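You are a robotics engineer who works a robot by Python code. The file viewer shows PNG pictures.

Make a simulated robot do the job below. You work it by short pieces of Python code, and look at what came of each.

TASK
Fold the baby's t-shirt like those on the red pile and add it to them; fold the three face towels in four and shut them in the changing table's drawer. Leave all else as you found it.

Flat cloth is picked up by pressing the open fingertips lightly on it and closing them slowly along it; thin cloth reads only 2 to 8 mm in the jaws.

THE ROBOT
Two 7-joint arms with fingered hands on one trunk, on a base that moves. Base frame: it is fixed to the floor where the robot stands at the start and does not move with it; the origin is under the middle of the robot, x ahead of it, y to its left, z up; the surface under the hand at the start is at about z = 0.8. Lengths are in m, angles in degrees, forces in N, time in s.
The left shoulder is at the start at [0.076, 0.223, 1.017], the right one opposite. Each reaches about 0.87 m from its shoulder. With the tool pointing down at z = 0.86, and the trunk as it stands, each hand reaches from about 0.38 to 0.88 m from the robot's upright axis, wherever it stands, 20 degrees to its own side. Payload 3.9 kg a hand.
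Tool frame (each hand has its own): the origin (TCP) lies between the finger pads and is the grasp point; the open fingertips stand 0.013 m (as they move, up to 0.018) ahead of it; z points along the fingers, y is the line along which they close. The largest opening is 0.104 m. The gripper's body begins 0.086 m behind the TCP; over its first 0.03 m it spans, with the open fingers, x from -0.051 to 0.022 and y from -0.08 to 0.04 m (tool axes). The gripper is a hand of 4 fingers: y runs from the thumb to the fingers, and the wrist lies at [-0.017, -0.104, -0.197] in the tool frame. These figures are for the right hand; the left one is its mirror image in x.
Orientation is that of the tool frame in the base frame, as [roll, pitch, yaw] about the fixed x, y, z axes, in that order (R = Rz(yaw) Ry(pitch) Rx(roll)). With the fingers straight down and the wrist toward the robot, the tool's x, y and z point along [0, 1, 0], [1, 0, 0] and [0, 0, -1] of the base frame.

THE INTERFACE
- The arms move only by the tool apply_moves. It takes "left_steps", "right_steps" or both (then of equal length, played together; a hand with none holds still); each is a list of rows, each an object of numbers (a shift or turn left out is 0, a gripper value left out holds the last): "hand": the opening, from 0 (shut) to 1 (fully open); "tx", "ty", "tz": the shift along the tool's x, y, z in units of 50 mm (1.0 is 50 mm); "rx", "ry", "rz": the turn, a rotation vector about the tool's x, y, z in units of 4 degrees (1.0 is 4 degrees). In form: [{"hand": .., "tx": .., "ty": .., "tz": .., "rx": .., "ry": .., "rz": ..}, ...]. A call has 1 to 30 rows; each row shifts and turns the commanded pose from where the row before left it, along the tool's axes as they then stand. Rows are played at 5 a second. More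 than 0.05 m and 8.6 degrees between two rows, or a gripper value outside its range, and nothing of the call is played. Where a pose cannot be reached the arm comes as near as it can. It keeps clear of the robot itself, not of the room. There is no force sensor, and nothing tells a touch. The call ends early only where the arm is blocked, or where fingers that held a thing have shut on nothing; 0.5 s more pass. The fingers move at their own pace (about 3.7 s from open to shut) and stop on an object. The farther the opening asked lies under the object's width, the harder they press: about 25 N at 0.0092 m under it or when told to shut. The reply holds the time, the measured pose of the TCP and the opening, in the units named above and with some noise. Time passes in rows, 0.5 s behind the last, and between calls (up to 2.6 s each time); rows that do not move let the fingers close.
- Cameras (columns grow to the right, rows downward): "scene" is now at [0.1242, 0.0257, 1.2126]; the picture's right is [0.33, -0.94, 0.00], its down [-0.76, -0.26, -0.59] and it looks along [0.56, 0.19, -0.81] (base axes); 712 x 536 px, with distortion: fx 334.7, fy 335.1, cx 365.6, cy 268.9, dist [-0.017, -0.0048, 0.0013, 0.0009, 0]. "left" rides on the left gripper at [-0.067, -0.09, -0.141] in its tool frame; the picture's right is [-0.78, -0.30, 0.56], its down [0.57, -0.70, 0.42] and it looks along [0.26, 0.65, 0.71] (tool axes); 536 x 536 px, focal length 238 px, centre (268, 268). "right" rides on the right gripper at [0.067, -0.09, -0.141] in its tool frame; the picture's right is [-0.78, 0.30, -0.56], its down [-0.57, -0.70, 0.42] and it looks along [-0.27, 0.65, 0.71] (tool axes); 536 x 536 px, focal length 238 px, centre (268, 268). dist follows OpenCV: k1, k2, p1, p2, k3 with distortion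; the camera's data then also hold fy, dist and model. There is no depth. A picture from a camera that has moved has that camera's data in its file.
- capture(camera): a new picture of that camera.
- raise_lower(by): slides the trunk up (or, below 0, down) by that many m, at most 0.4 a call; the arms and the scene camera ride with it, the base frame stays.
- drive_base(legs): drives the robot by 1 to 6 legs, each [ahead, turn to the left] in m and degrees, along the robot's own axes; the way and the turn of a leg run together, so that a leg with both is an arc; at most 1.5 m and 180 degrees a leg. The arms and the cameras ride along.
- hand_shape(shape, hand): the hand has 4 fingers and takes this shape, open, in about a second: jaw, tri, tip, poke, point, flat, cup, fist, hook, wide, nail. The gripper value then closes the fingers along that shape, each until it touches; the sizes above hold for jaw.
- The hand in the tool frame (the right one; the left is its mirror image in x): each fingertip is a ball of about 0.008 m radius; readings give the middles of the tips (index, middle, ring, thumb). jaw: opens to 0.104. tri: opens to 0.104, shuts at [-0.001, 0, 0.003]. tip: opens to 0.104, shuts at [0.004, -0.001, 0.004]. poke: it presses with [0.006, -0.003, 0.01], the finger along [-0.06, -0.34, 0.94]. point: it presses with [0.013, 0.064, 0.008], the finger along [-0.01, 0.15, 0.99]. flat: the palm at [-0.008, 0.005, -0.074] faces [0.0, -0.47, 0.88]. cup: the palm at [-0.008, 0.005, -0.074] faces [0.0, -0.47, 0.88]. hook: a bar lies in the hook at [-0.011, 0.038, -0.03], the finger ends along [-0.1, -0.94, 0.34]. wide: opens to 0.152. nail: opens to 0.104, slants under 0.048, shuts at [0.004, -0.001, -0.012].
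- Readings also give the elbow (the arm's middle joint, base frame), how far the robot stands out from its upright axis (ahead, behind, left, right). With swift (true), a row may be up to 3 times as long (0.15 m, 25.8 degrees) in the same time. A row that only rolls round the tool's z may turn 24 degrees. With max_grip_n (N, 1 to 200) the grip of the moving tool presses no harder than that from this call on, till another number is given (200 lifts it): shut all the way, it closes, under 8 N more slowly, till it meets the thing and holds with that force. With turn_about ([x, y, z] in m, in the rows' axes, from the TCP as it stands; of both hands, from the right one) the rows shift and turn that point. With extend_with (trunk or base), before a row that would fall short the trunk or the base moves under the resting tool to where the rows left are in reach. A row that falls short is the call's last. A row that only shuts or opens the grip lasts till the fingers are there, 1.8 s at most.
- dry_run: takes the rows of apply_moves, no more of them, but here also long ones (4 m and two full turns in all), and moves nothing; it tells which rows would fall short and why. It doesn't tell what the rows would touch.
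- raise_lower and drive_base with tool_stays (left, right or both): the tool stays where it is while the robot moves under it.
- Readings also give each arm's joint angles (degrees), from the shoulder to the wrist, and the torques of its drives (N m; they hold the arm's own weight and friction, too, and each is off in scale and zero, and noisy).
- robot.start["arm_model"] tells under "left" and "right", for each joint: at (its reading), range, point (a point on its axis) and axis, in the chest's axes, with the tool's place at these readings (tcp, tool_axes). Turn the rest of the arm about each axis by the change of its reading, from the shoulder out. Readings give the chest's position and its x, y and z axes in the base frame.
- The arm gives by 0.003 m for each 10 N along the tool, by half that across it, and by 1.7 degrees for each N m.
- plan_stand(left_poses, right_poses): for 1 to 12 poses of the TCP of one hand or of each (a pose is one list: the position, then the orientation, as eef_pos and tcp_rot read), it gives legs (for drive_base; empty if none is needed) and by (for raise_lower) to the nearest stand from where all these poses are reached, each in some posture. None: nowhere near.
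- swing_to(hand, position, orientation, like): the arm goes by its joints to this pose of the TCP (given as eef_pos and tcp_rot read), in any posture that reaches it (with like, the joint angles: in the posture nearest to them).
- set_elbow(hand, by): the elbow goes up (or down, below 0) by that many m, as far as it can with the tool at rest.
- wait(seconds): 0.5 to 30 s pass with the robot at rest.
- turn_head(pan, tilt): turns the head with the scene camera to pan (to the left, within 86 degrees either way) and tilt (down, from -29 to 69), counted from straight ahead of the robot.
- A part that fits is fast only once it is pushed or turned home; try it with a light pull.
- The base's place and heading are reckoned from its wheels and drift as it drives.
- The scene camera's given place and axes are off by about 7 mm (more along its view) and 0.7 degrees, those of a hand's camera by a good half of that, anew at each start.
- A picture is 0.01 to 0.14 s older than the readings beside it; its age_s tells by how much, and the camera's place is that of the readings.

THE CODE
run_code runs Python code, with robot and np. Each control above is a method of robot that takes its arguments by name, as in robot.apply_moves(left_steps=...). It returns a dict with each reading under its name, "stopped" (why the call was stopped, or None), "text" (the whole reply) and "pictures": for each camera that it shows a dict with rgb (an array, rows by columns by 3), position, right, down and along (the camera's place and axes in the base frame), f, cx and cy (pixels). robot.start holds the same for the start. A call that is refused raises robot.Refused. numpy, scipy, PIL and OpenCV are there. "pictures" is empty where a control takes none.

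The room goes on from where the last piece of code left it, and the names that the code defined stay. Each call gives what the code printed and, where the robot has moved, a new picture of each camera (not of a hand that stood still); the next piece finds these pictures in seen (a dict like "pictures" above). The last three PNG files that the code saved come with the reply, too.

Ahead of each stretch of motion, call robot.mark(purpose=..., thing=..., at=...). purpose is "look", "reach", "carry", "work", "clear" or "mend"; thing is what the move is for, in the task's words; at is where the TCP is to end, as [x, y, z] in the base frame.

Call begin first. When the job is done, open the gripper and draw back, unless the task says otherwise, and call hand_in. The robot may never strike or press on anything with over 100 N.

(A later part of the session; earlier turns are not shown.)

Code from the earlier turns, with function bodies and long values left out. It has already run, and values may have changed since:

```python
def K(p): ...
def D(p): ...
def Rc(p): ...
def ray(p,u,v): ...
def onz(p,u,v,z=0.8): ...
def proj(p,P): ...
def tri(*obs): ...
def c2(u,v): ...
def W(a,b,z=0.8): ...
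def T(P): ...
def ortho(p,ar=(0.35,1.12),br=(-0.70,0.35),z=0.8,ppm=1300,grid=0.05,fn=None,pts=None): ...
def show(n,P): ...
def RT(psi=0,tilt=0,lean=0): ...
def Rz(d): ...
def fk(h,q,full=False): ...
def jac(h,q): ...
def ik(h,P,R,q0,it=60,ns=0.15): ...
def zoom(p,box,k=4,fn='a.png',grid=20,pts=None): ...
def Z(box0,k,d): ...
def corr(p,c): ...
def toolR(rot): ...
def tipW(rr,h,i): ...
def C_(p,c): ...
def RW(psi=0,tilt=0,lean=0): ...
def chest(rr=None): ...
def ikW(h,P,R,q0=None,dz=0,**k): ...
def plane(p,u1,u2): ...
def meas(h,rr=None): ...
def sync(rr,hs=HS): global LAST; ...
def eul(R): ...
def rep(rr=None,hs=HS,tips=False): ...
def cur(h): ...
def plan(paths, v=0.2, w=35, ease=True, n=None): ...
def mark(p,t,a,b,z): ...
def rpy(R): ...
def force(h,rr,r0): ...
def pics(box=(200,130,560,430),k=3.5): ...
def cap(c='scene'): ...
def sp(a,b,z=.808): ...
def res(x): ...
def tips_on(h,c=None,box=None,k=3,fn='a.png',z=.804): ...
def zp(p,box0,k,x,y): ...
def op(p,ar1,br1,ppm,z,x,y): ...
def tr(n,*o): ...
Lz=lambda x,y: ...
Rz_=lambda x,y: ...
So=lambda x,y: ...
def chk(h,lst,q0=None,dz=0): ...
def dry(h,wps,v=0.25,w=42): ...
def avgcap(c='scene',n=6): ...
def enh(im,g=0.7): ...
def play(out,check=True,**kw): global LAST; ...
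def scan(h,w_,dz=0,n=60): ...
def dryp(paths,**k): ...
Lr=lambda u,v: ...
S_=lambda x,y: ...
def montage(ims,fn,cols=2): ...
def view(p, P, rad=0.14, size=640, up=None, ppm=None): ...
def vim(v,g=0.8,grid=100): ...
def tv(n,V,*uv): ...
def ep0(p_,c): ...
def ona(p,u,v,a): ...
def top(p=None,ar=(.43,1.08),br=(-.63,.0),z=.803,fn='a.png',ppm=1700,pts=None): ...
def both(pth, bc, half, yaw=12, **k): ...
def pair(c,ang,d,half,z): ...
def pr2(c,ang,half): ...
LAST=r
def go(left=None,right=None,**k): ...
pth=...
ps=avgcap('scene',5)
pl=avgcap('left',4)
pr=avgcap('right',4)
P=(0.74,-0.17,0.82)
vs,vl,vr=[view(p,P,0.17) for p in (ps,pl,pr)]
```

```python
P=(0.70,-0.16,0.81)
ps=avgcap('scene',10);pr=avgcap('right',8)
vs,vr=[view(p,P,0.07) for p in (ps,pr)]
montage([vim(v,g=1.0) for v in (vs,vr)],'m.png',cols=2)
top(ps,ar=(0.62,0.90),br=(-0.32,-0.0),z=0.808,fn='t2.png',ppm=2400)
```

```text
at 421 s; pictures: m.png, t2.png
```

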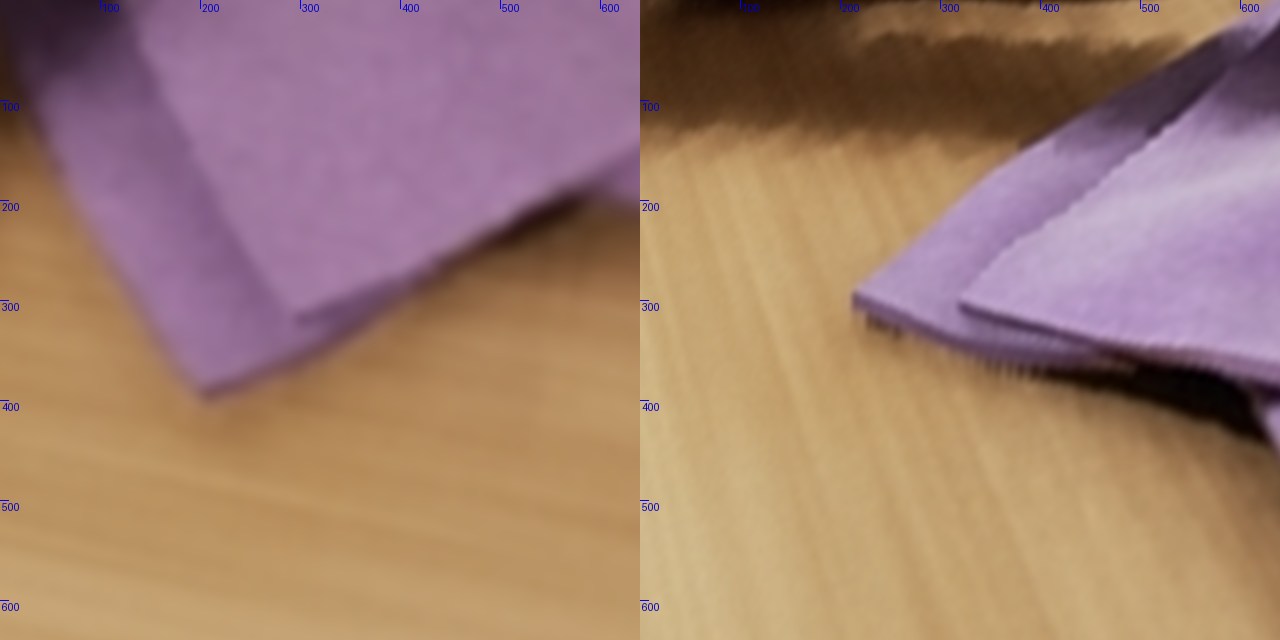

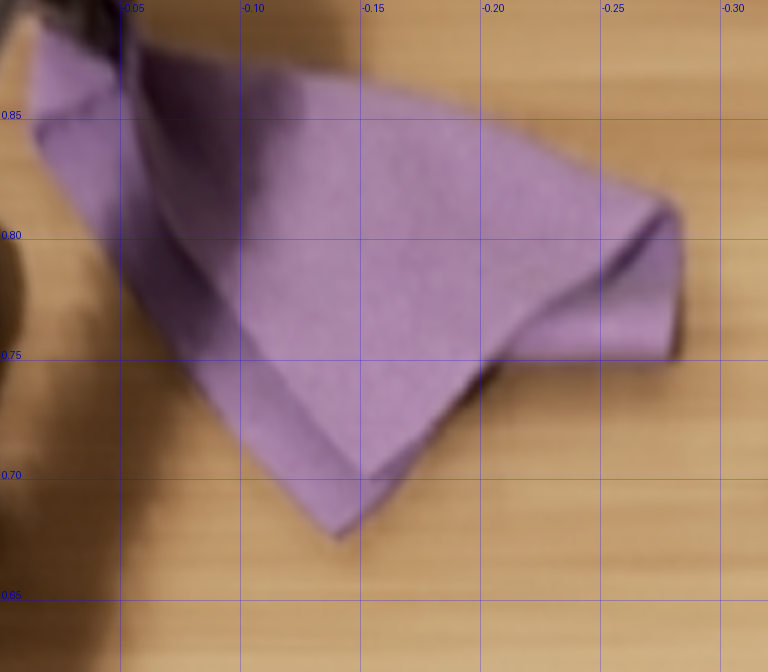

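```python
Q2=tv('Q2',[vs,vr],(297,322),(320,307)); tv('Q4',[vs,vr],(205,398),(213,300))
q2=np.array([0.699,-0.153]);u=np.array([np.cos(np.radians(-5)),np.sin(np.radians(-5))]);c=q2+0.021*u
pth=[(0.72,-0.33,0.925,15,4,0,0.46),(*(c+[-0.002,-0.012]),0.862,-10,4,0,0.48),(*c,0.8175,-12,4,0,0.48)]
chk('right',pth,q0=np.array(LAST['right_joint angles']))
mark('reach','purple face towel',*c,0.8175)
go(right=pth,v=0.17)
rep()
p1=avgcap('right',4)
P=(*c,0.815)
montage([vim(view(p1,P,0.06))],'m.png',cols=1)
```

```text
Q2 [ 0.7005 -0.1547  0.8087] [0.0012 0.0012]
Q4 [ 0.6794 -0.1394  0.804 ] [0.0014 0.0014]
r (0.72, -0.33, 0.925, 15, 4, 0, 0.46) [ 45.  48. -66. 110.  23. -62.  64.] 0.0 34 elb [ 0.41 -0.66  1.13] wr [ 0.61 -0.38  1.11]
r (np.float64(0.7179200886599266), np.float64(-0.16683027059770084), 0.862, -10, 4, 0, 0.48) [ 50.   8. -73.  76.   9. -81.  91.] 0.0 31 elb [ 0.44 -0.47  1.08] wr [ 0.6  -0.16  1.05]
r (np.float64(0.7199200886599266), np.float64(-0.15483027059770083), 0.8175, -12, 4, 0, 0.48) [ 50.   2. -76.  64.   7. -75.  95.] 0.0 25 elb [ 0.43 -0.44  1.07] wr [ 0.6  -0.15  1.01]
l t425.2 [ 0.8583 -0.0495  0.8436] [-6.  -2.  -0.1] err [-1.7  0.5  1.6] w 0.0075 q [ 38  24 -28  62  27 -55  20] tau [22.25, 3.94, 6.48, 6.57, -0.78, 0.37, 0.09] elb [0.42 0.03 1.06]
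r t425.2 [ 0.7206 -0.156   0.8217] [-12.1   4.8  -0.2] err [ 0.7 -1.2  4.2] w 0.0498 q [  86    4 -119   72   48  -61  126] tau [15.37, 1.72, 6.58, -0.79, -0.15, 0.21, 0.11] elb [ 0.5  -0.41  1.21]
at 425 s; pictures: scene, right, m.png
```

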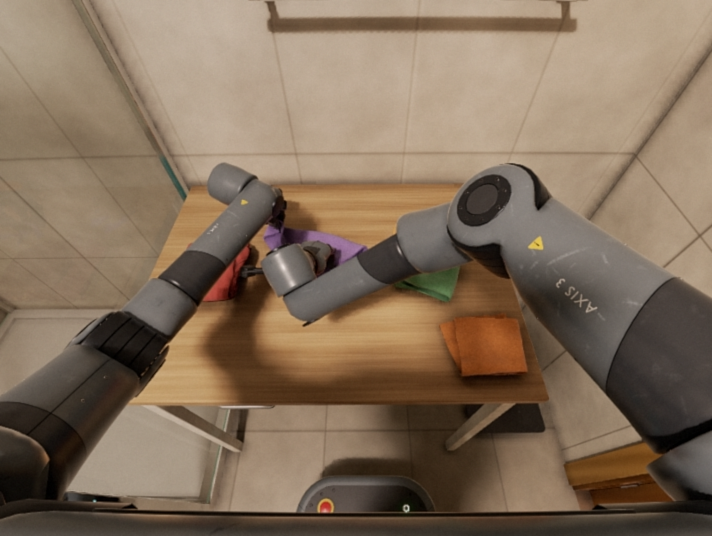

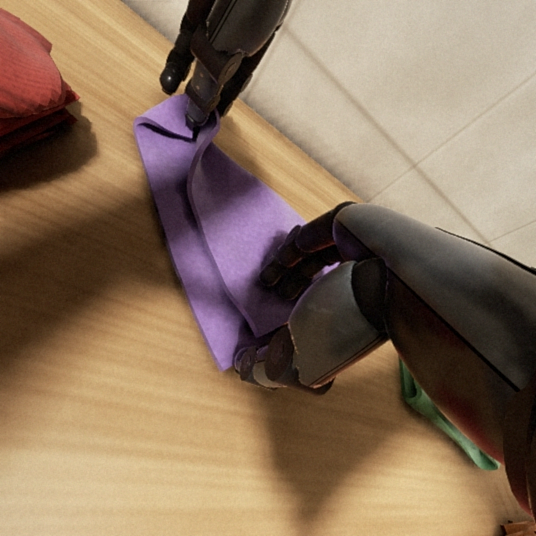

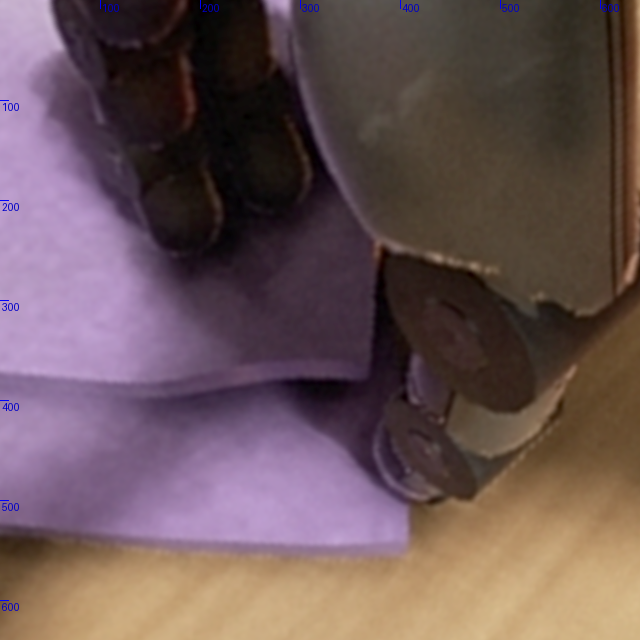

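```python
go(right=[(*c,0.8192,-12,4,0,0.0)],n=9,ease=False,max_grip_n=18)
rep(hs=('right',))
p1=avgcap('right',3)
mark('work','purple face towel',0.735,-0.185,0.875)
go(right=[(0.735,-0.185,0.875,-8,5,0)],v=0.09)
rep(hs=('right',))
p2=avgcap('right',3);p3=avgcap('left',3)
P=(0.73,-0.165,0.835)
montage([vim(view(p,P,0.09)) for p in (p1,p2)],'m.png',cols=2)
```

```text
r t427.9 [ 0.7225 -0.1556  0.8228] [-12.1   4.8  -0.1] err [ 2.5 -0.7  3.6] w 0.0108 q [  86    4 -118   72   48  -62  126] tau [14.35, 0.84, 6.68, 0.36, 0.49, 0.29, -0.04] elb [ 0.5  -0.41  1.21]
r t429.4 [ 0.7355 -0.1851  0.8755] [-7.9  4.9  0.1] err [ 0.5 -0.1  0.5] w 0.0084 q [  92   16 -117   85   46  -60  124] tau [21.83, 4.18, 9.45, -1.69, -0.87, -0.57, -0.02] elb [ 0.51 -0.46  1.26]
at 429 s; pictures: scene, right, m.png
```

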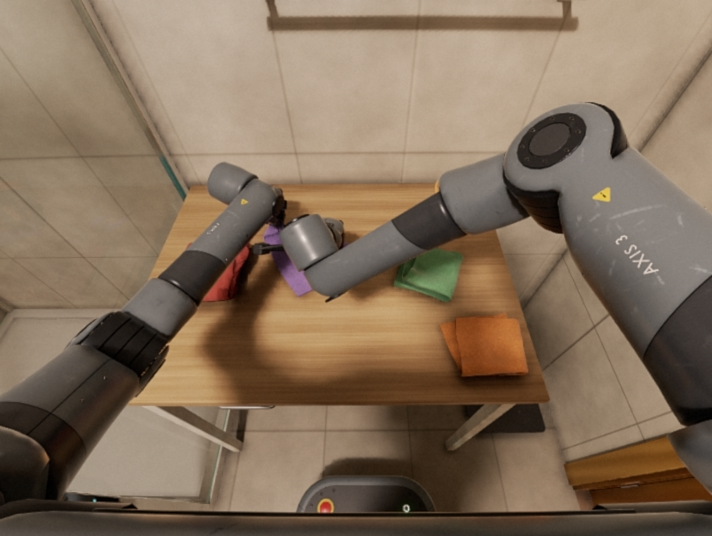

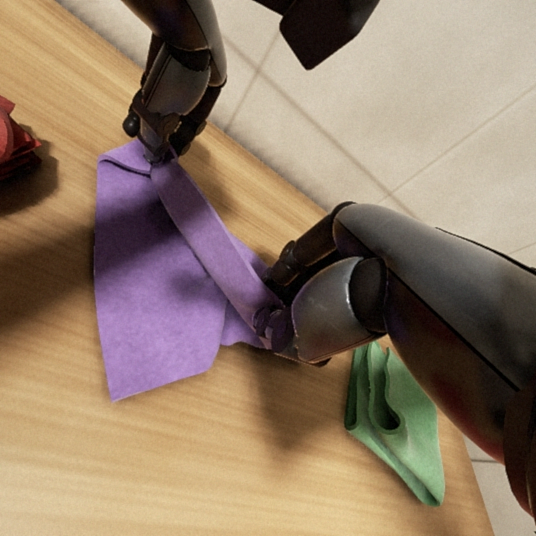

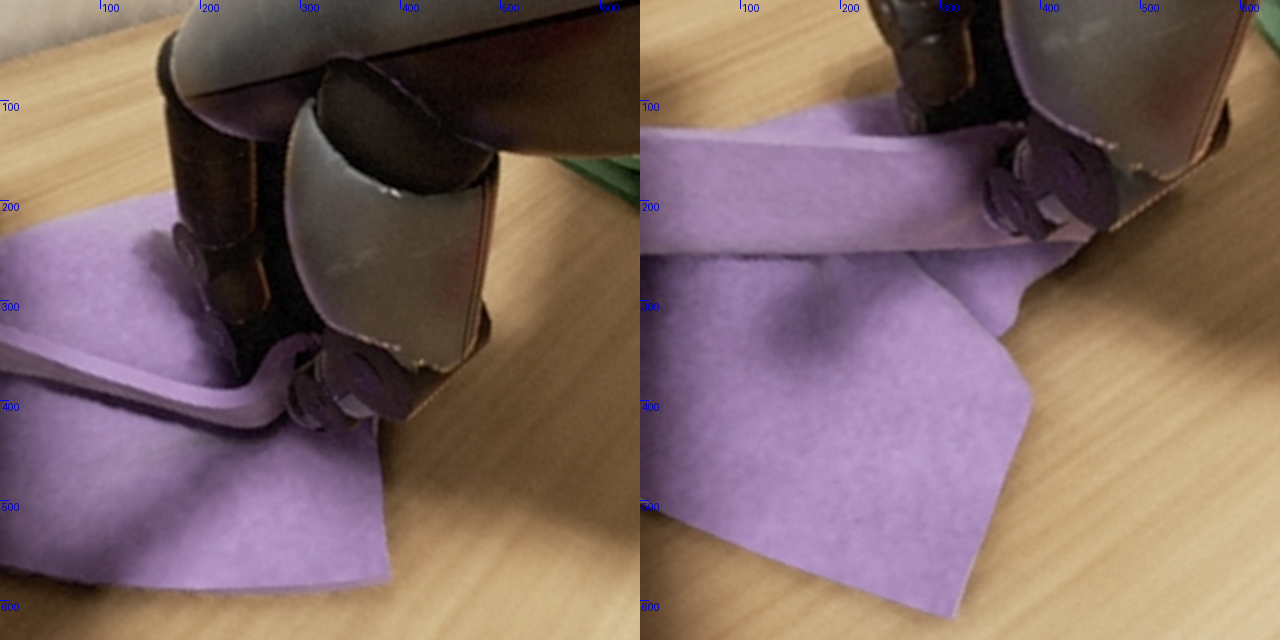

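```python
K_=[((0.797,-0.135),62,0.093,0.92,0.935,(-6,4,0),(2,6,0)),((0.795,-0.16),78,0.095,1.0,1.005,(-6,8,0),(12,8,0)),((0.79,-0.175),90,0.096,1.075,1.075,(-6,12,0),(18,12,0))]
Lp=[];Rp=[]
for c_,ang,half,zl,zr,ol,orr in K_:
    l,r=pr2(c_,ang,half);Lp.append((*[round(float(x),4) for x in l],zl,*ol));Rp.append((*[round(float(x),4) for x in r],zr,*orr))
chk('left',Lp,q0=np.array(LAST['left_joint angles']));chk('right',Rp,q0=np.array(LAST['right_joint angles']))
mark('work','purple face towel',*Lp[-1][:3])
go(left=Lp,right=Rp,v=0.13)
rep()
ps=avgcap('scene',2);pl=avgcap('left',2);pr=avgcap('right',2)
P=(0.79,-0.175,0.95)
vs,vl,vr=[view(p,P,0.2) for p in (ps,pl,pr)]
montage([vim(v) for v in (vs,vl,vr)],'m.png',cols=3)
```

```text
l (0.8407, -0.0529, 0.92, -6, 4, 0) [ 32.  32. -27.  84.  25. -61.  27.] 0.0 54 elb [0.39 0.07 1.06] wr [ 0.73 -0.02  1.11]
l (0.8148, -0.0671, 1.0, -6, 8, 0) [ 32.  40. -28. 100.  27. -68.  35.] 0.0 44 elb [0.38 0.11 1.08] wr [ 0.69 -0.04  1.18]
l (0.79, -0.079, 1.075, -6, 12, 0) [ 35.  50. -30. 112.  31. -72.  44.] 0.0 32 elb [0.39 0.15 1.12] wr [ 0.65 -0.05  1.25]
r (0.7533, -0.2171, 0.935, 2, 6, 0) [ 72.  31. -89.  94.  29. -68.  94.] 0.0 47 elb [ 0.5  -0.55  1.2 ] wr [ 0.63 -0.24  1.12]
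r (0.7752, -0.2529, 1.005, 12, 8, 0) [ 69.  41. -78. 101.  33. -63.  76.] 0.0 43 elb [ 0.48 -0.6   1.21] wr [ 0.65 -0.3   1.19]
r (0.79, -0.271, 1.075, 18, 12, 0) [ 71.  47. -71. 105.  38. -60.  66.] 0.0 39 elb [ 0.48 -0.63  1.23] wr [ 0.66 -0.33  1.25]
l t432.0 [ 0.7895 -0.0786  1.0751] [-6.  11.8  0. ] err [-0.5  0.4  0.1] w 0.0078 q [ 30  32 -18 110  22 -80  29] tau [18.08, 4.38, 9.26, 5.36, -1.16, 0.25, -0.01] elb [0.38 0.08 1.06]
r t432.0 [ 0.7902 -0.2709  1.0752] [17.9 12.1 -0.2] err [0.2 0.1 0.2] w 0.0081 q [ 110   49 -118  106   42  -35   98] tau [21.56, 4.24, 10.7, -4.07, -0.88, -0.54, 0.11] elb [ 0.47 -0.59  1.39]
at 435 s; pictures: scene, right, left, m.png
```

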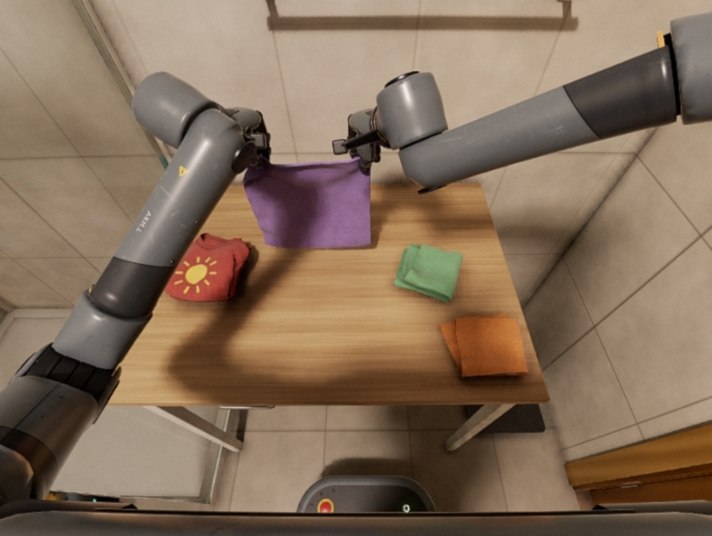

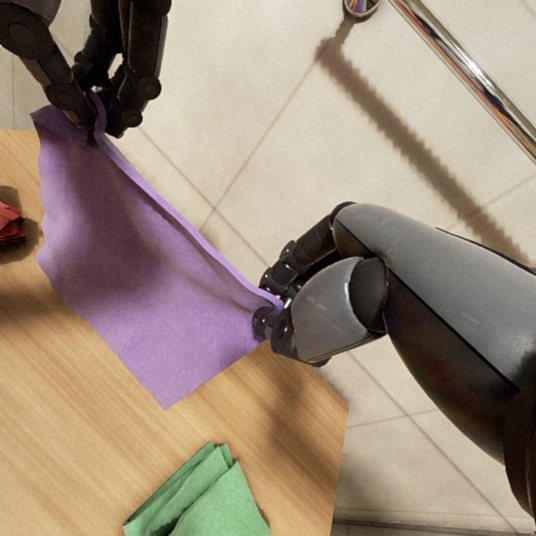

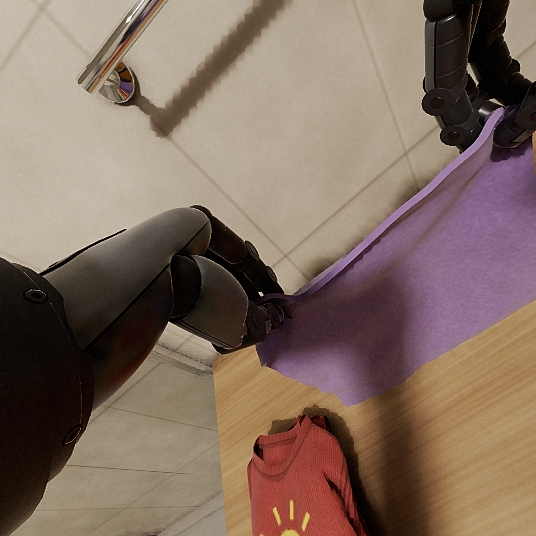

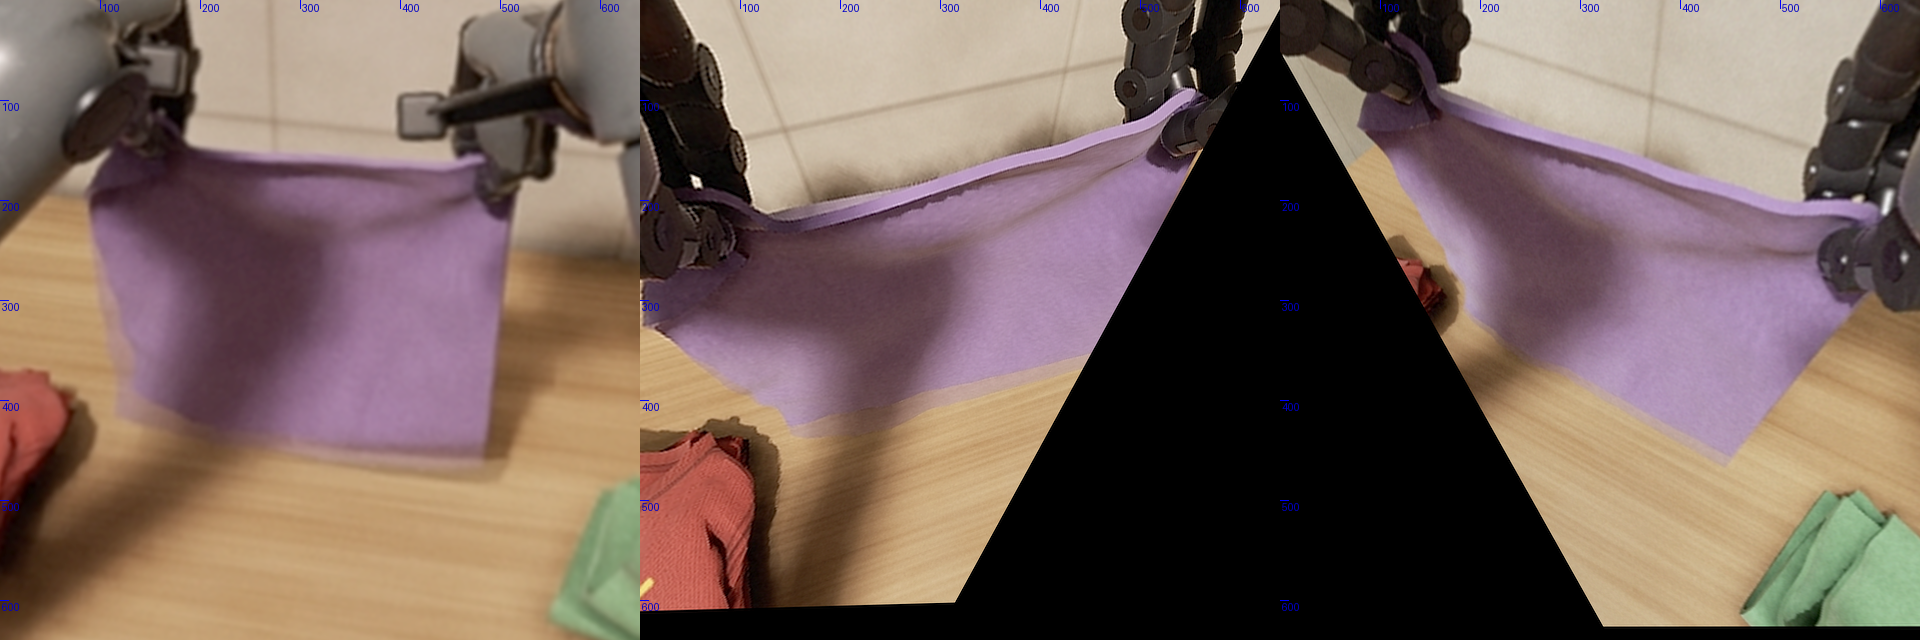

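```python
ps=avgcap('scene',4);pl=avgcap('left',3);pr=avgcap('right',3)
P=(0.79,-0.165,0.95)
vs,vl,vr=[view(p,P,0.2) for p in (ps,pl,pr)]
montage([vim(v) for v in (vs,vl,vr)],'m.png',cols=3)
```

```text
at 437 s; pictures: m.png
```

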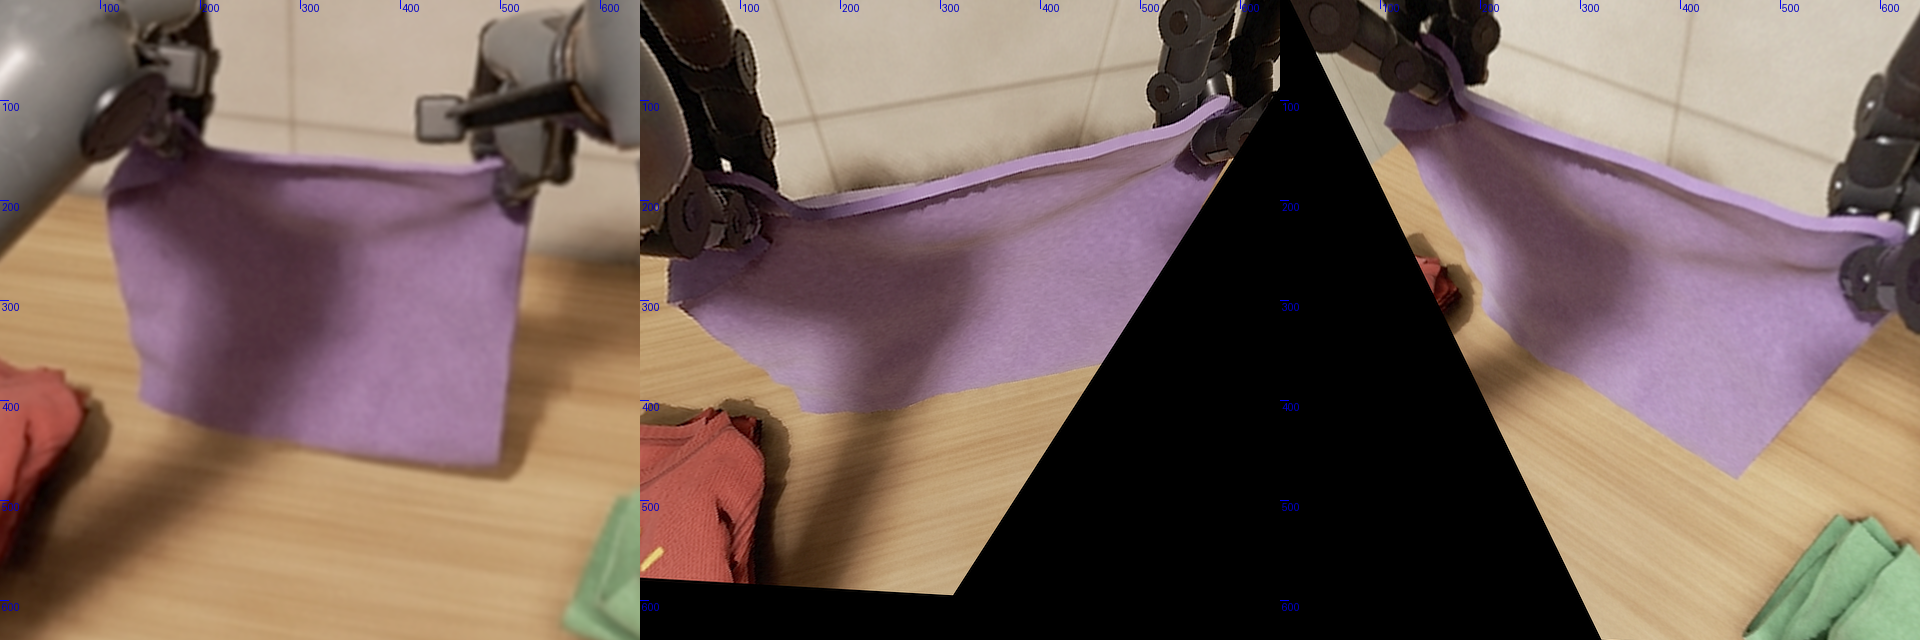

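```python
BR=tv('BR',[vs,vr],(498,464),(458,478)); BL=tv('BL',[vs,vl],(140,398),(162,411))
tv('dogear fold',[vs,vl,vr],(108,190),(28,300),(106,124)); tv('Q1 tip',[vs,vl,vr],(183,170),(133,243),(180,120))
tv('top edge R',[vs,vr],(490,163),(590,220))
az=[(0.785,1.05,12),(0.745,1.005,10),(0.69,0.955,8),(0.635,0.915,6)]
Lp=[(a,-0.094,z,-6,t,0) for a,z,t in az];Rp=[(a,-0.286,z,18,t,0) for a,z,t in az]
chk('left',Lp,q0=np.array(LAST['left_joint angles']));chk('right',Rp,q0=np.array(LAST['right_joint angles']))
dryp({'left':Lp,'right':Rp},v=0.13)
```

```text
BR [ 0.7795 -0.2878  0.8525] [0.0007 0.0007]
BL [ 0.7945 -0.0352  0.846 ] [0.0005 0.0005]
dogear fold [ 0.7794 -0.0415  1.0433] [0.0025 0.0016 0.0041]
Q1 tip [ 0.7887 -0.0865  1.0561] [0.0019 0.0031 0.0045]
top edge R [ 0.783  -0.2596  1.0915] [0.0033 0.0033]
l (0.785, -0.094, 1.05, -6, 12, 0) [ 30.  39. -26. 111.  22. -75.  38.] 0.0 33 elb [0.38 0.11 1.07] wr [ 0.64 -0.06  1.22]
l (0.745, -0.094, 1.005, -6, 10, 0) [ 23.  45. -30. 117.  21. -72.  44.] 0.0 27 elb [0.34 0.13 1.07] wr [ 0.61 -0.06  1.18]
l (0.69, -0.094, 0.955, -6, 8, 0) [ 13.  48. -34. 124.  15. -69.  49.] 0.0 20 elb [0.3  0.15 1.06] wr [ 0.56 -0.06  1.14]
l (0.635, -0.094, 0.915, -6, 6, 0) [  4.  50. -36. 129.   8. -66.  52.] 0.0 15 elb [0.25 0.16 1.06] wr [ 0.51 -0.06  1.1 ]
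r (0.785, -0.286, 1.05, 18, 12, 0) [ 80.  53. -87. 107.  37. -51.  77.] 0.0 37 elb [ 0.47 -0.64  1.28] wr [ 0.65 -0.35  1.22]
r (0.745, -0.286, 1.005, 18, 10, 0) [ 66.  51. -78. 112.  29. -58.  75.] 0.0 32 elb [ 0.46 -0.65  1.21] wr [ 0.62 -0.34  1.18]
r (0.69, -0.286, 0.955, 18, 8, 0) [ 53.  50. -75. 117.  19. -63.  74.] 0.0 27 elb [ 0.43 -0.66  1.16] wr [ 0.57 -0.34  1.14]
r (0.635, -0.286, 0.915, 18, 6, 0) [ 41.  47. -73. 122.  11. -68.  73.] 0.0 22 elb [ 0.4  -0.67  1.11] wr [ 0.52 -0.34  1.1 ]
10 every row is in reach
at 437 s; pictures: scene
```

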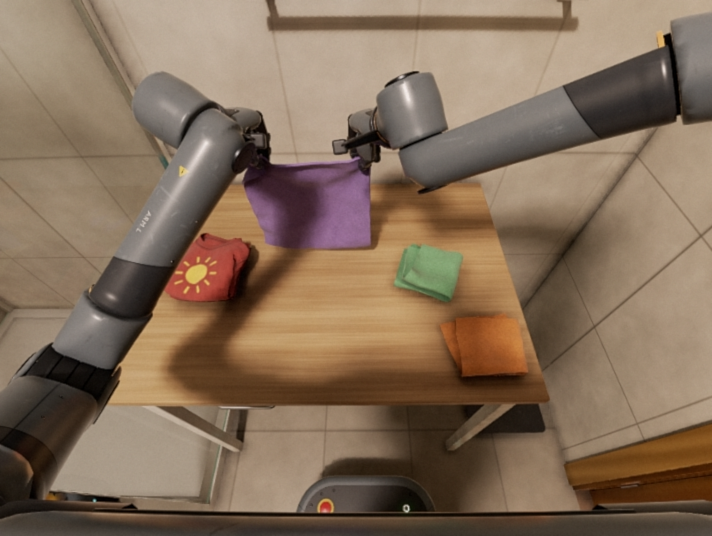

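```python
az=[(0.79,1.035,12),(0.752,0.99,10),(0.70,0.94,8),(0.645,0.90,6)]
Lp=[(a,-0.089,z-0.003,-6,t,0) for a,z,t in az];Rp=[(a,-0.281,z-0.006,18,t,0) for a,z,t in az]
mark('work','purple face towel',*Lp[-1][:3])
go(left=Lp,right=Rp,v=0.12)
rep()
ps=avgcap('scene',4);pl=avgcap('left',4);pr=avgcap('right',4)
top(ps,ar=(0.57,0.87),br=(-0.36,0.02),z=0.803,fn='t1.png',ppm=2000)
top(pl,ar=(0.57,0.87),br=(-0.36,0.02),z=0.803,fn='t2.png',ppm=2000)
top(pr,ar=(0.57,0.87),br=(-0.36,0.02),z=0.803,fn='t3.png',ppm=2000)
```

```text
l t440.0 [ 0.6443 -0.0892  0.8975] [-5.8  6.1 -0.2] err [-0.7 -0.2  0.5] w 0.0078 q [ -3  33 -27 124   4 -67  36] tau [9.73, 2.54, 7.58, 6.68, -1.06, 0.24, -0.07] elb [0.22 0.1  1.  ]
r t440.0 [ 0.6452 -0.2809  0.8937] [17.9  6.4 -0. ] err [ 0.2  0.1 -0.3] w 0.0081 q [  88   47 -122  118   12  -51  117] tau [19.39, 3.66, 10.13, 0.34, -0.85, -0.51, 0.04] elb [ 0.49 -0.61  1.29]
at 440 s; pictures: scene, right, left, t1.png, t2.png, t3.png
```

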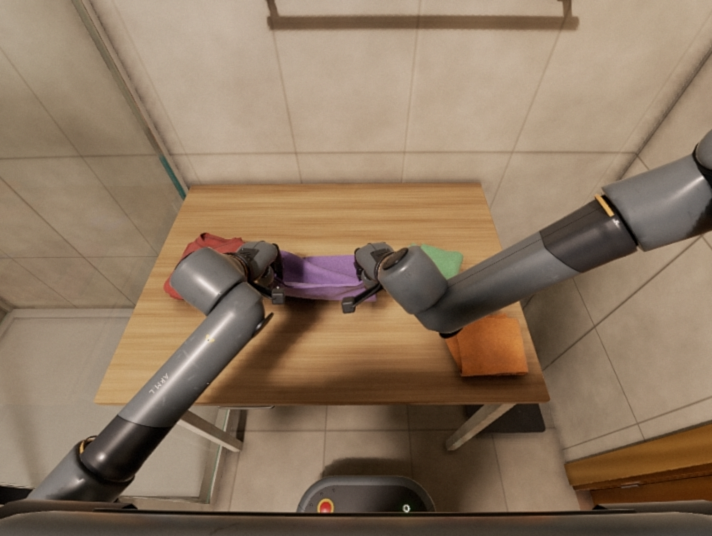

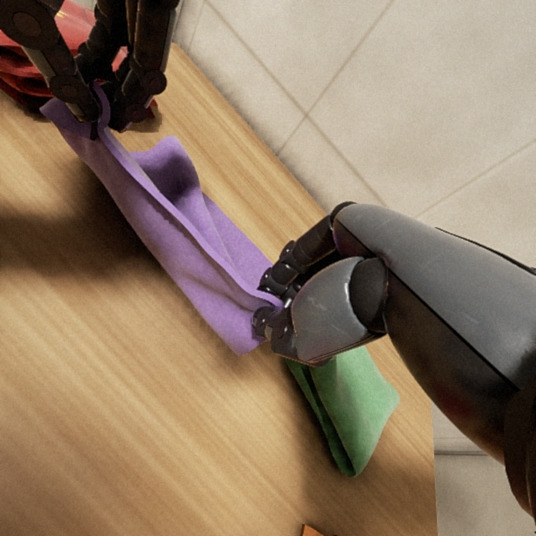

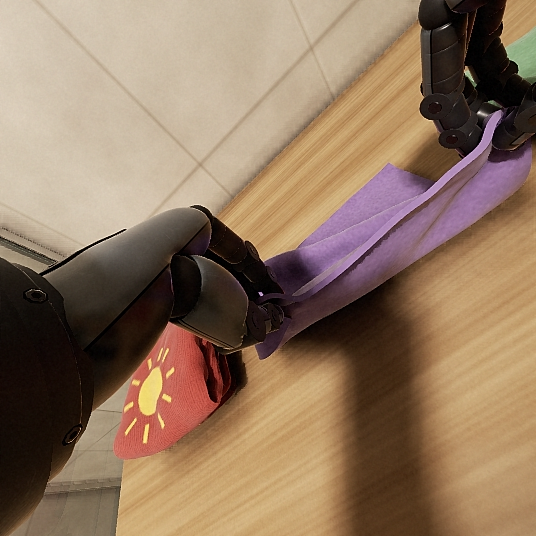

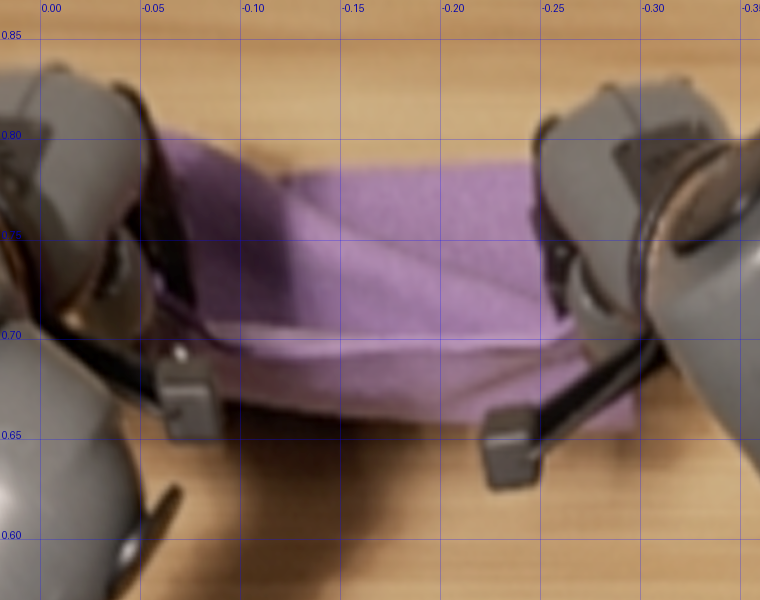

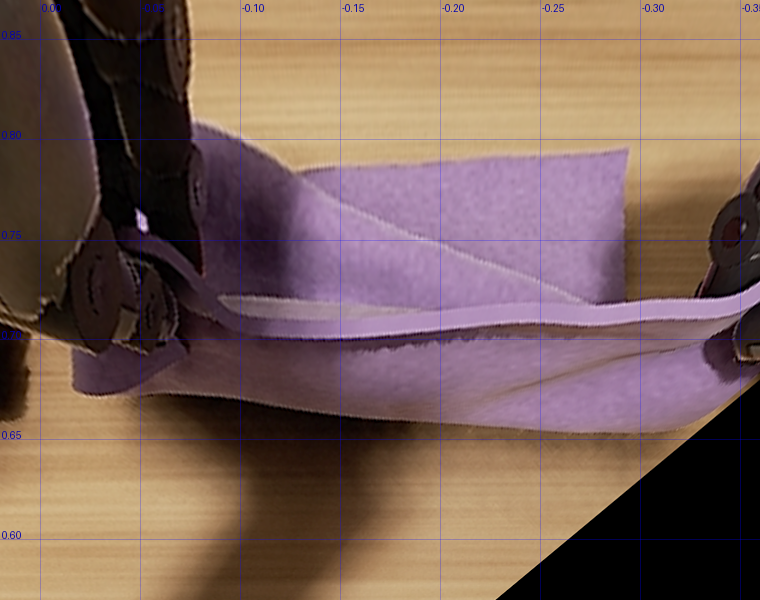

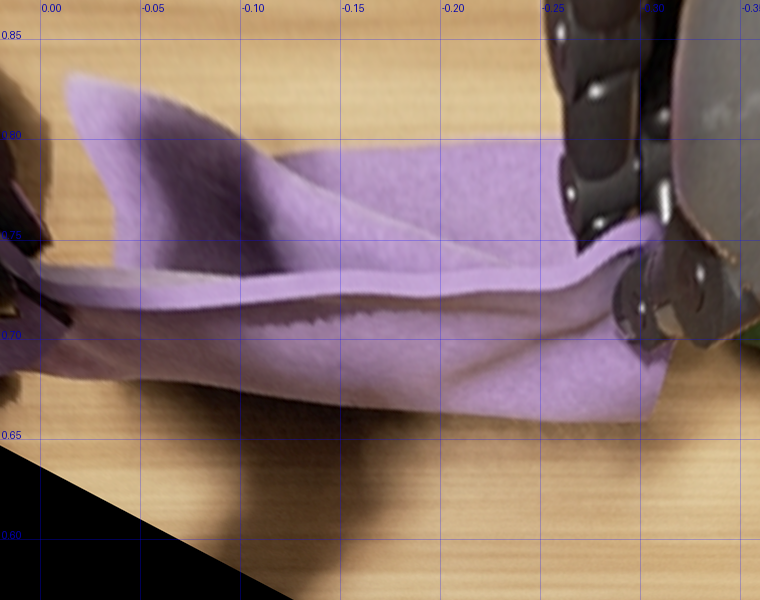

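```python
P=(0.76,-0.09,0.82)
vs,vl,vr=[view(p,P,0.08) for p in (ps,pl,pr)]
montage([vim(v) for v in (vs,vl,vr)],'m.png',cols=3)
```

```text
at 440 s; pictures: m.png
```

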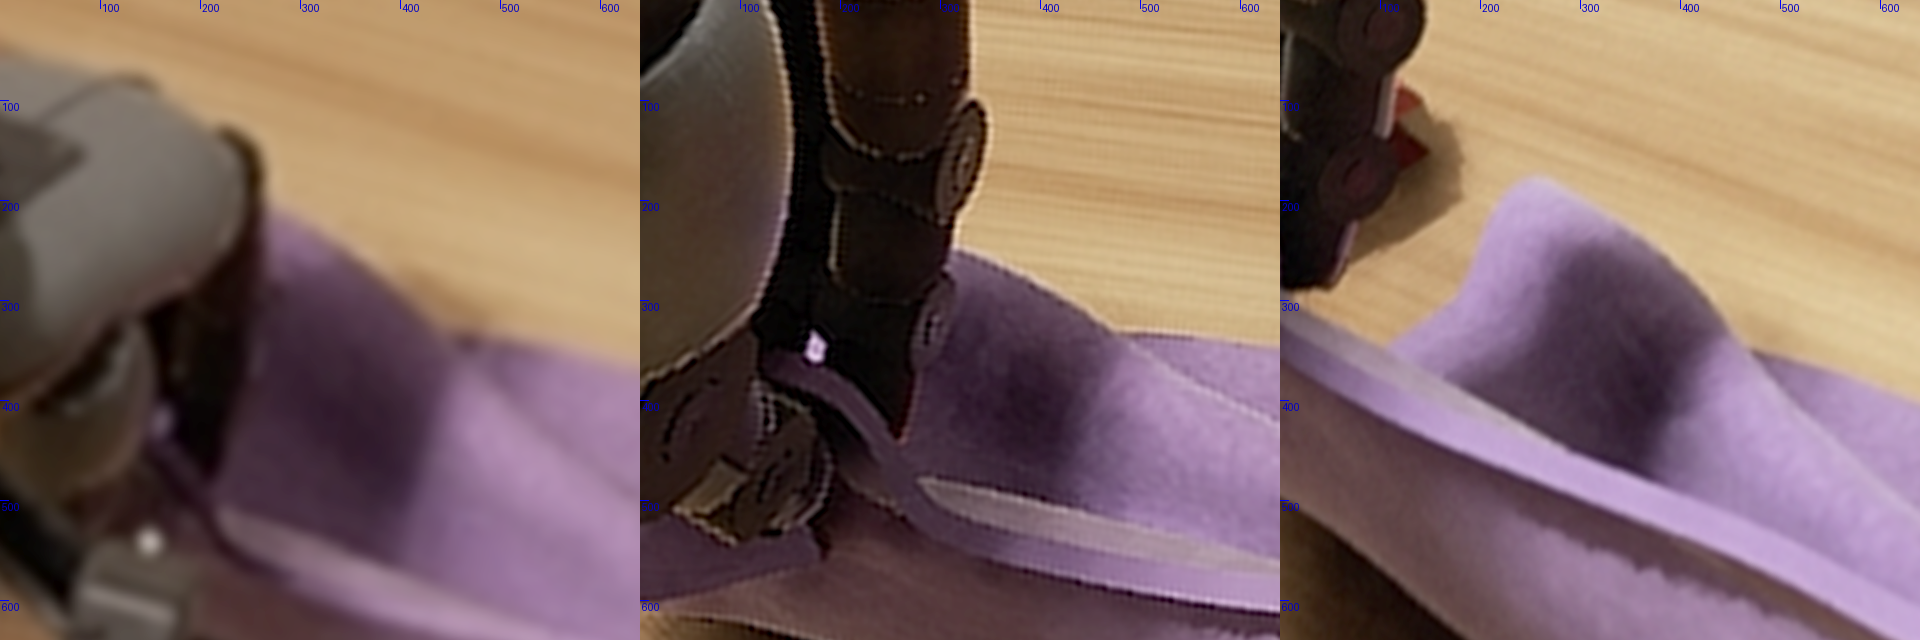

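```python
az=[(0.61,0.902,0),(0.578,0.895,-4)]
Lp=[(a,-0.089,z,-6,t,0) for a,z,t in az];Rp=[(a+0.006,-0.281,z-0.002,22,t,0) for a,z,t in az]
chk('left',Lp,q0=np.array(LAST['left_joint angles']));chk('right',Rp,q0=np.array(LAST['right_joint angles']))
mark('mend','purple face towel',*Lp[-1][:3])
go(left=Lp,right=Rp,v=0.10)
rep()
ps=avgcap('scene',4);pl=avgcap('left',4);pr=avgcap('right',4)
top(ps,ar=(0.54,0.84),br=(-0.36,0.02),z=0.803,fn='t1.png',ppm=2000)
top(pl,ar=(0.54,0.84),br=(-0.36,0.02),z=0.803,fn='t2.png',ppm=2000)
top(pr,ar=(0.54,0.84),br=(-0.36,0.02),z=0.803,fn='t3.png',ppm=2000)
```

```text
l (0.61, -0.089, 0.902, -6, 0, 0) [ -3.  37. -28. 130.   9. -75.  38.] 0.0 14 elb [0.22 0.11 1.01] wr [ 0.51 -0.06  1.1 ]
l (0.578, -0.089, 0.895, -6, -4, 0) [ -5.  40. -30. 133.  11. -78.  40.] 0.0 11 elb [0.21 0.13 1.02] wr [ 0.49 -0.06  1.1 ]
r (0.616, -0.281, 0.9, 22, 0, 0) [ 60.  52. -91. 123.  21. -61.  83.] 0.0 21 elb [ 0.44 -0.66  1.18] wr [ 0.53 -0.34  1.1 ]
r (0.584, -0.281, 0.893, 22, -4, 0) [ 49.  49. -82. 126.  22. -69.  75.] 0.0 18 elb [ 0.42 -0.67  1.14] wr [ 0.51 -0.33  1.1 ]
l t441.5 [ 0.578  -0.0896  0.8951] [-6.1 -3.9 -0.2] err [ 0.  -0.6  0.1] w 0.0075 q [ -7  34 -28 133   9 -79  35] tau [7.58, 2.37, 7.13, 7.04, -1.23, -0.02, -0.11] elb [0.2  0.1  1.01]
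r t441.5 [ 0.5844 -0.2819  0.8929] [21.9 -3.9 -0.1] err [ 0.4 -0.9 -0.1] w 0.0066 q [  93   47 -124  126   23  -49  111] tau [17.61, 3.81, 9.09, 0.85, -0.79, -0.49, -0.04] elb [ 0.49 -0.61  1.31]
at 442 s; pictures: scene, right, left, t1.png, t2.png, t3.png
```

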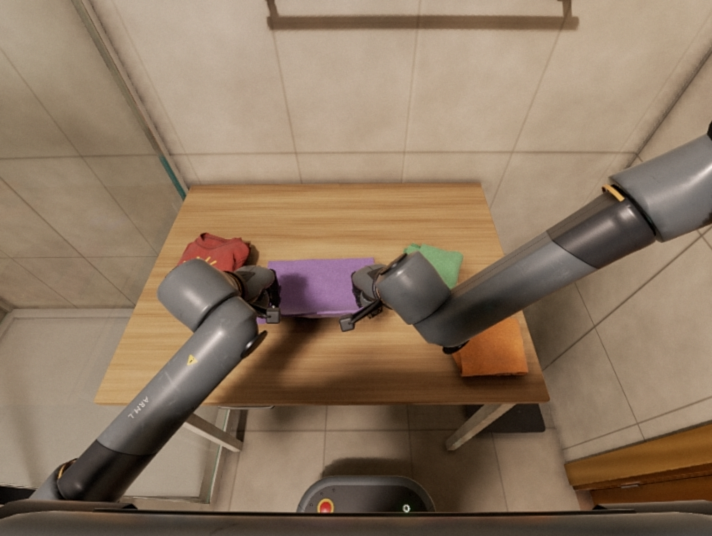

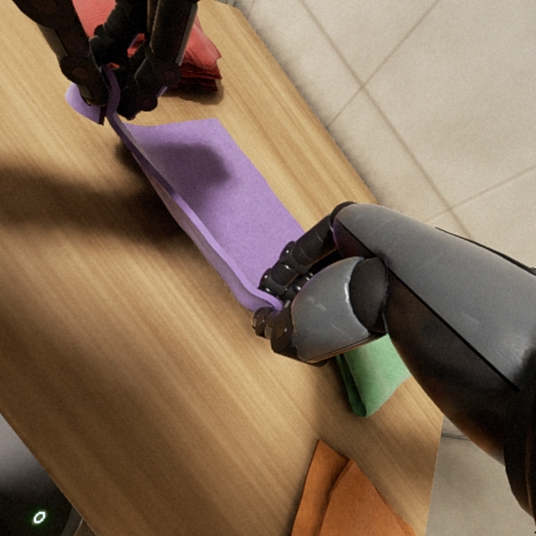

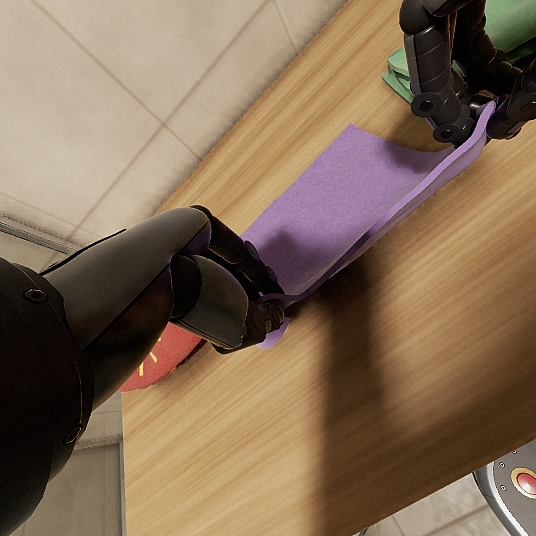

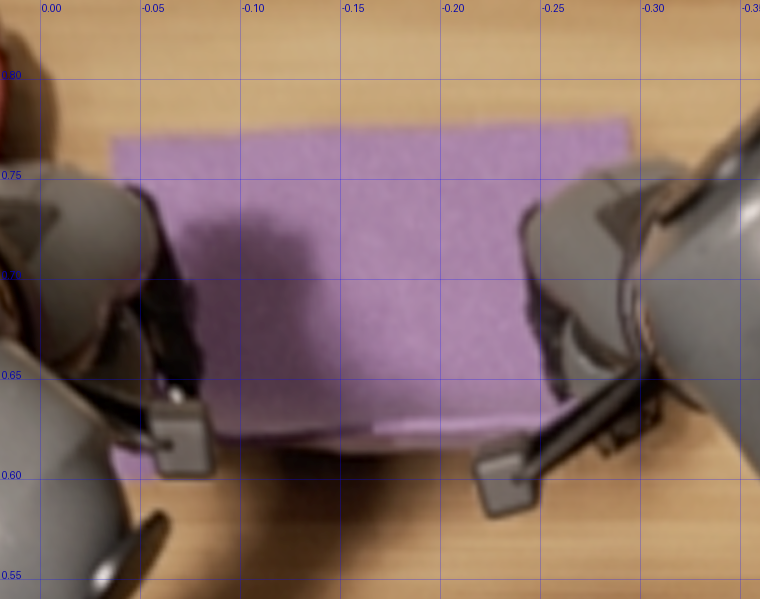

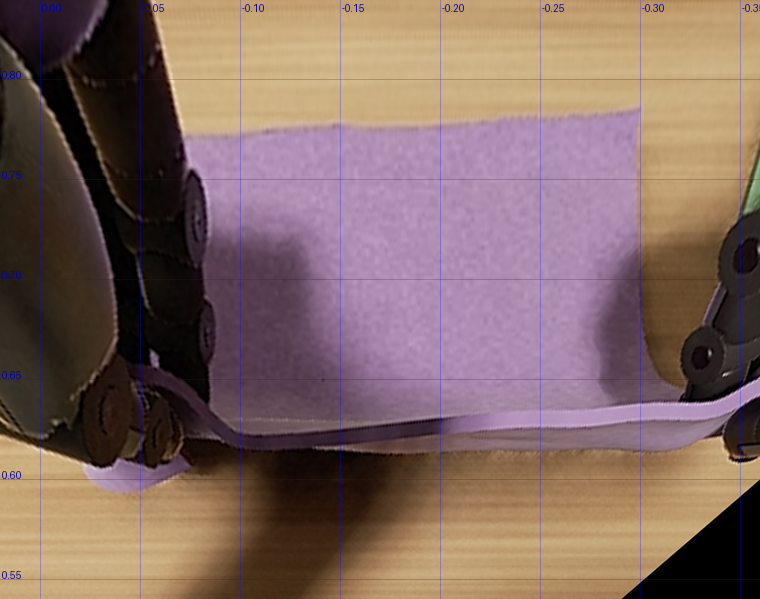

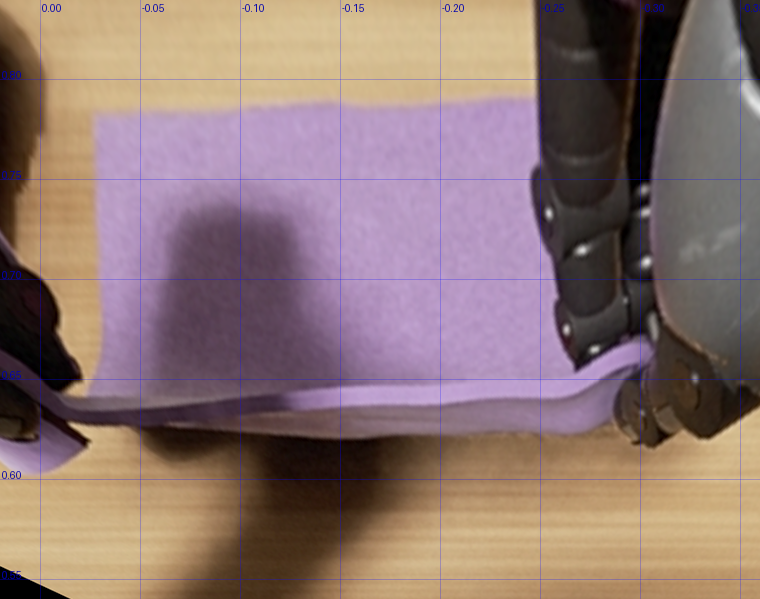

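```python
az=[(0.635,0.905,-6),(0.69,0.885,-15),(0.722,0.855,-24),(0.732,0.836,-28)]
Lp=[(a,b,z,-6,t,0) for (a,z,t),b in zip(az,(-0.087,-0.085,-0.084,-0.084))];Rp=[(a+0.009,b,z,18,t,0) for (a,z,t),b in zip(az,(-0.279,-0.277,-0.276,-0.276))]
chk('left',Lp,q0=np.array(LAST['left_joint angles']));chk('right',Rp,q0=np.array(LAST['right_joint angles']))
mark('work','purple face towel',*Lp[-1][:3])
go(left=Lp,right=Rp,v=0.10,w=25)
rep()
ps=avgcap('scene',4);pl=avgcap('left',4);pr=avgcap('right',4)
top(ps,ar=(0.58,0.84),br=(-0.36,0.02),z=0.806,fn='t1.png',ppm=2000)
top(pl,ar=(0.58,0.84),br=(-0.36,0.02),z=0.806,fn='t2.png',ppm=2000)
top(pr,ar=(0.58,0.84),br=(-0.36,0.02),z=0.806,fn='t3.png',ppm=2000)
```

```text
l (0.635, -0.087, 0.905, -6, -6, 0) [  8.  42. -30. 124.  20. -80.  41.] 0.0 20 elb [0.27 0.13 1.03] wr [ 0.55 -0.06  1.11]
l (0.69, -0.085, 0.885, -6, -15, 0) [ 28.  49. -42. 108.  39. -77.  45.] 0.0 36 elb [0.36 0.14 1.09] wr [ 0.64 -0.06  1.1 ]
l (0.722, -0.084, 0.855, -6, -24, 0) [ 43.  48. -56.  91.  54. -73.  43.] 0.0 42 elb [0.41 0.12 1.12] wr [ 0.71 -0.07  1.08]
l (0.732, -0.084, 0.836, -6, -28, 0) [ 50.  45. -64.  82.  61. -70.  41.] 0.0 45 elb [0.44 0.1  1.14] wr [ 0.73 -0.07  1.06]
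r (0.644, -0.279, 0.905, 18, -6, 0) [ 68.  49. -91. 117.  35. -61.  81.] 0.0 27 elb [ 0.47 -0.64  1.21] wr [ 0.57 -0.32  1.11]
r (0.699, -0.277, 0.885, 18, -15, 0) [ 66.  39. -83.  98.  52. -63.  63.] 0.0 46 elb [ 0.48 -0.6   1.18] wr [ 0.66 -0.31  1.1 ]
r (0.731, -0.276, 0.855, 18, -24, 0) [ 66.  28. -79.  76.  63. -66.  48.] 0.0 49 elb [ 0.49 -0.55  1.17] wr [ 0.72 -0.3   1.08]
r (0.741, -0.276, 0.836, 18, -28, 0) [ 66.  21. -77.  64.  67. -67.  40.] 0.0 44 elb [ 0.49 -0.52  1.15] wr [ 0.75 -0.29  1.06]
l t444.3 [ 0.7319 -0.0839  0.8375] [ -6.1 -28.   -0.1] err [-0.1  0.1  1.5] w 0.0057 q [ 33  24 -29  78  33 -88  24] tau [18.73, 4.39, 7.87, 5.74, -1.29, -0.12, -0.04] elb [0.4  0.04 1.05]
r t444.3 [ 0.7413 -0.2753  0.8362] [ 18.  -27.9   0. ] err [0.3 0.7 0.2] w 0.0054 q [  89   19 -114   65  102  -46   43] tau [25.72, 5.28, 6.39, -3.32, -1.38, -0.34, 0.04] elb [ 0.52 -0.48  1.25]
at 444 s; pictures: scene, right, left, t1.png, t2.png, t3.png
```

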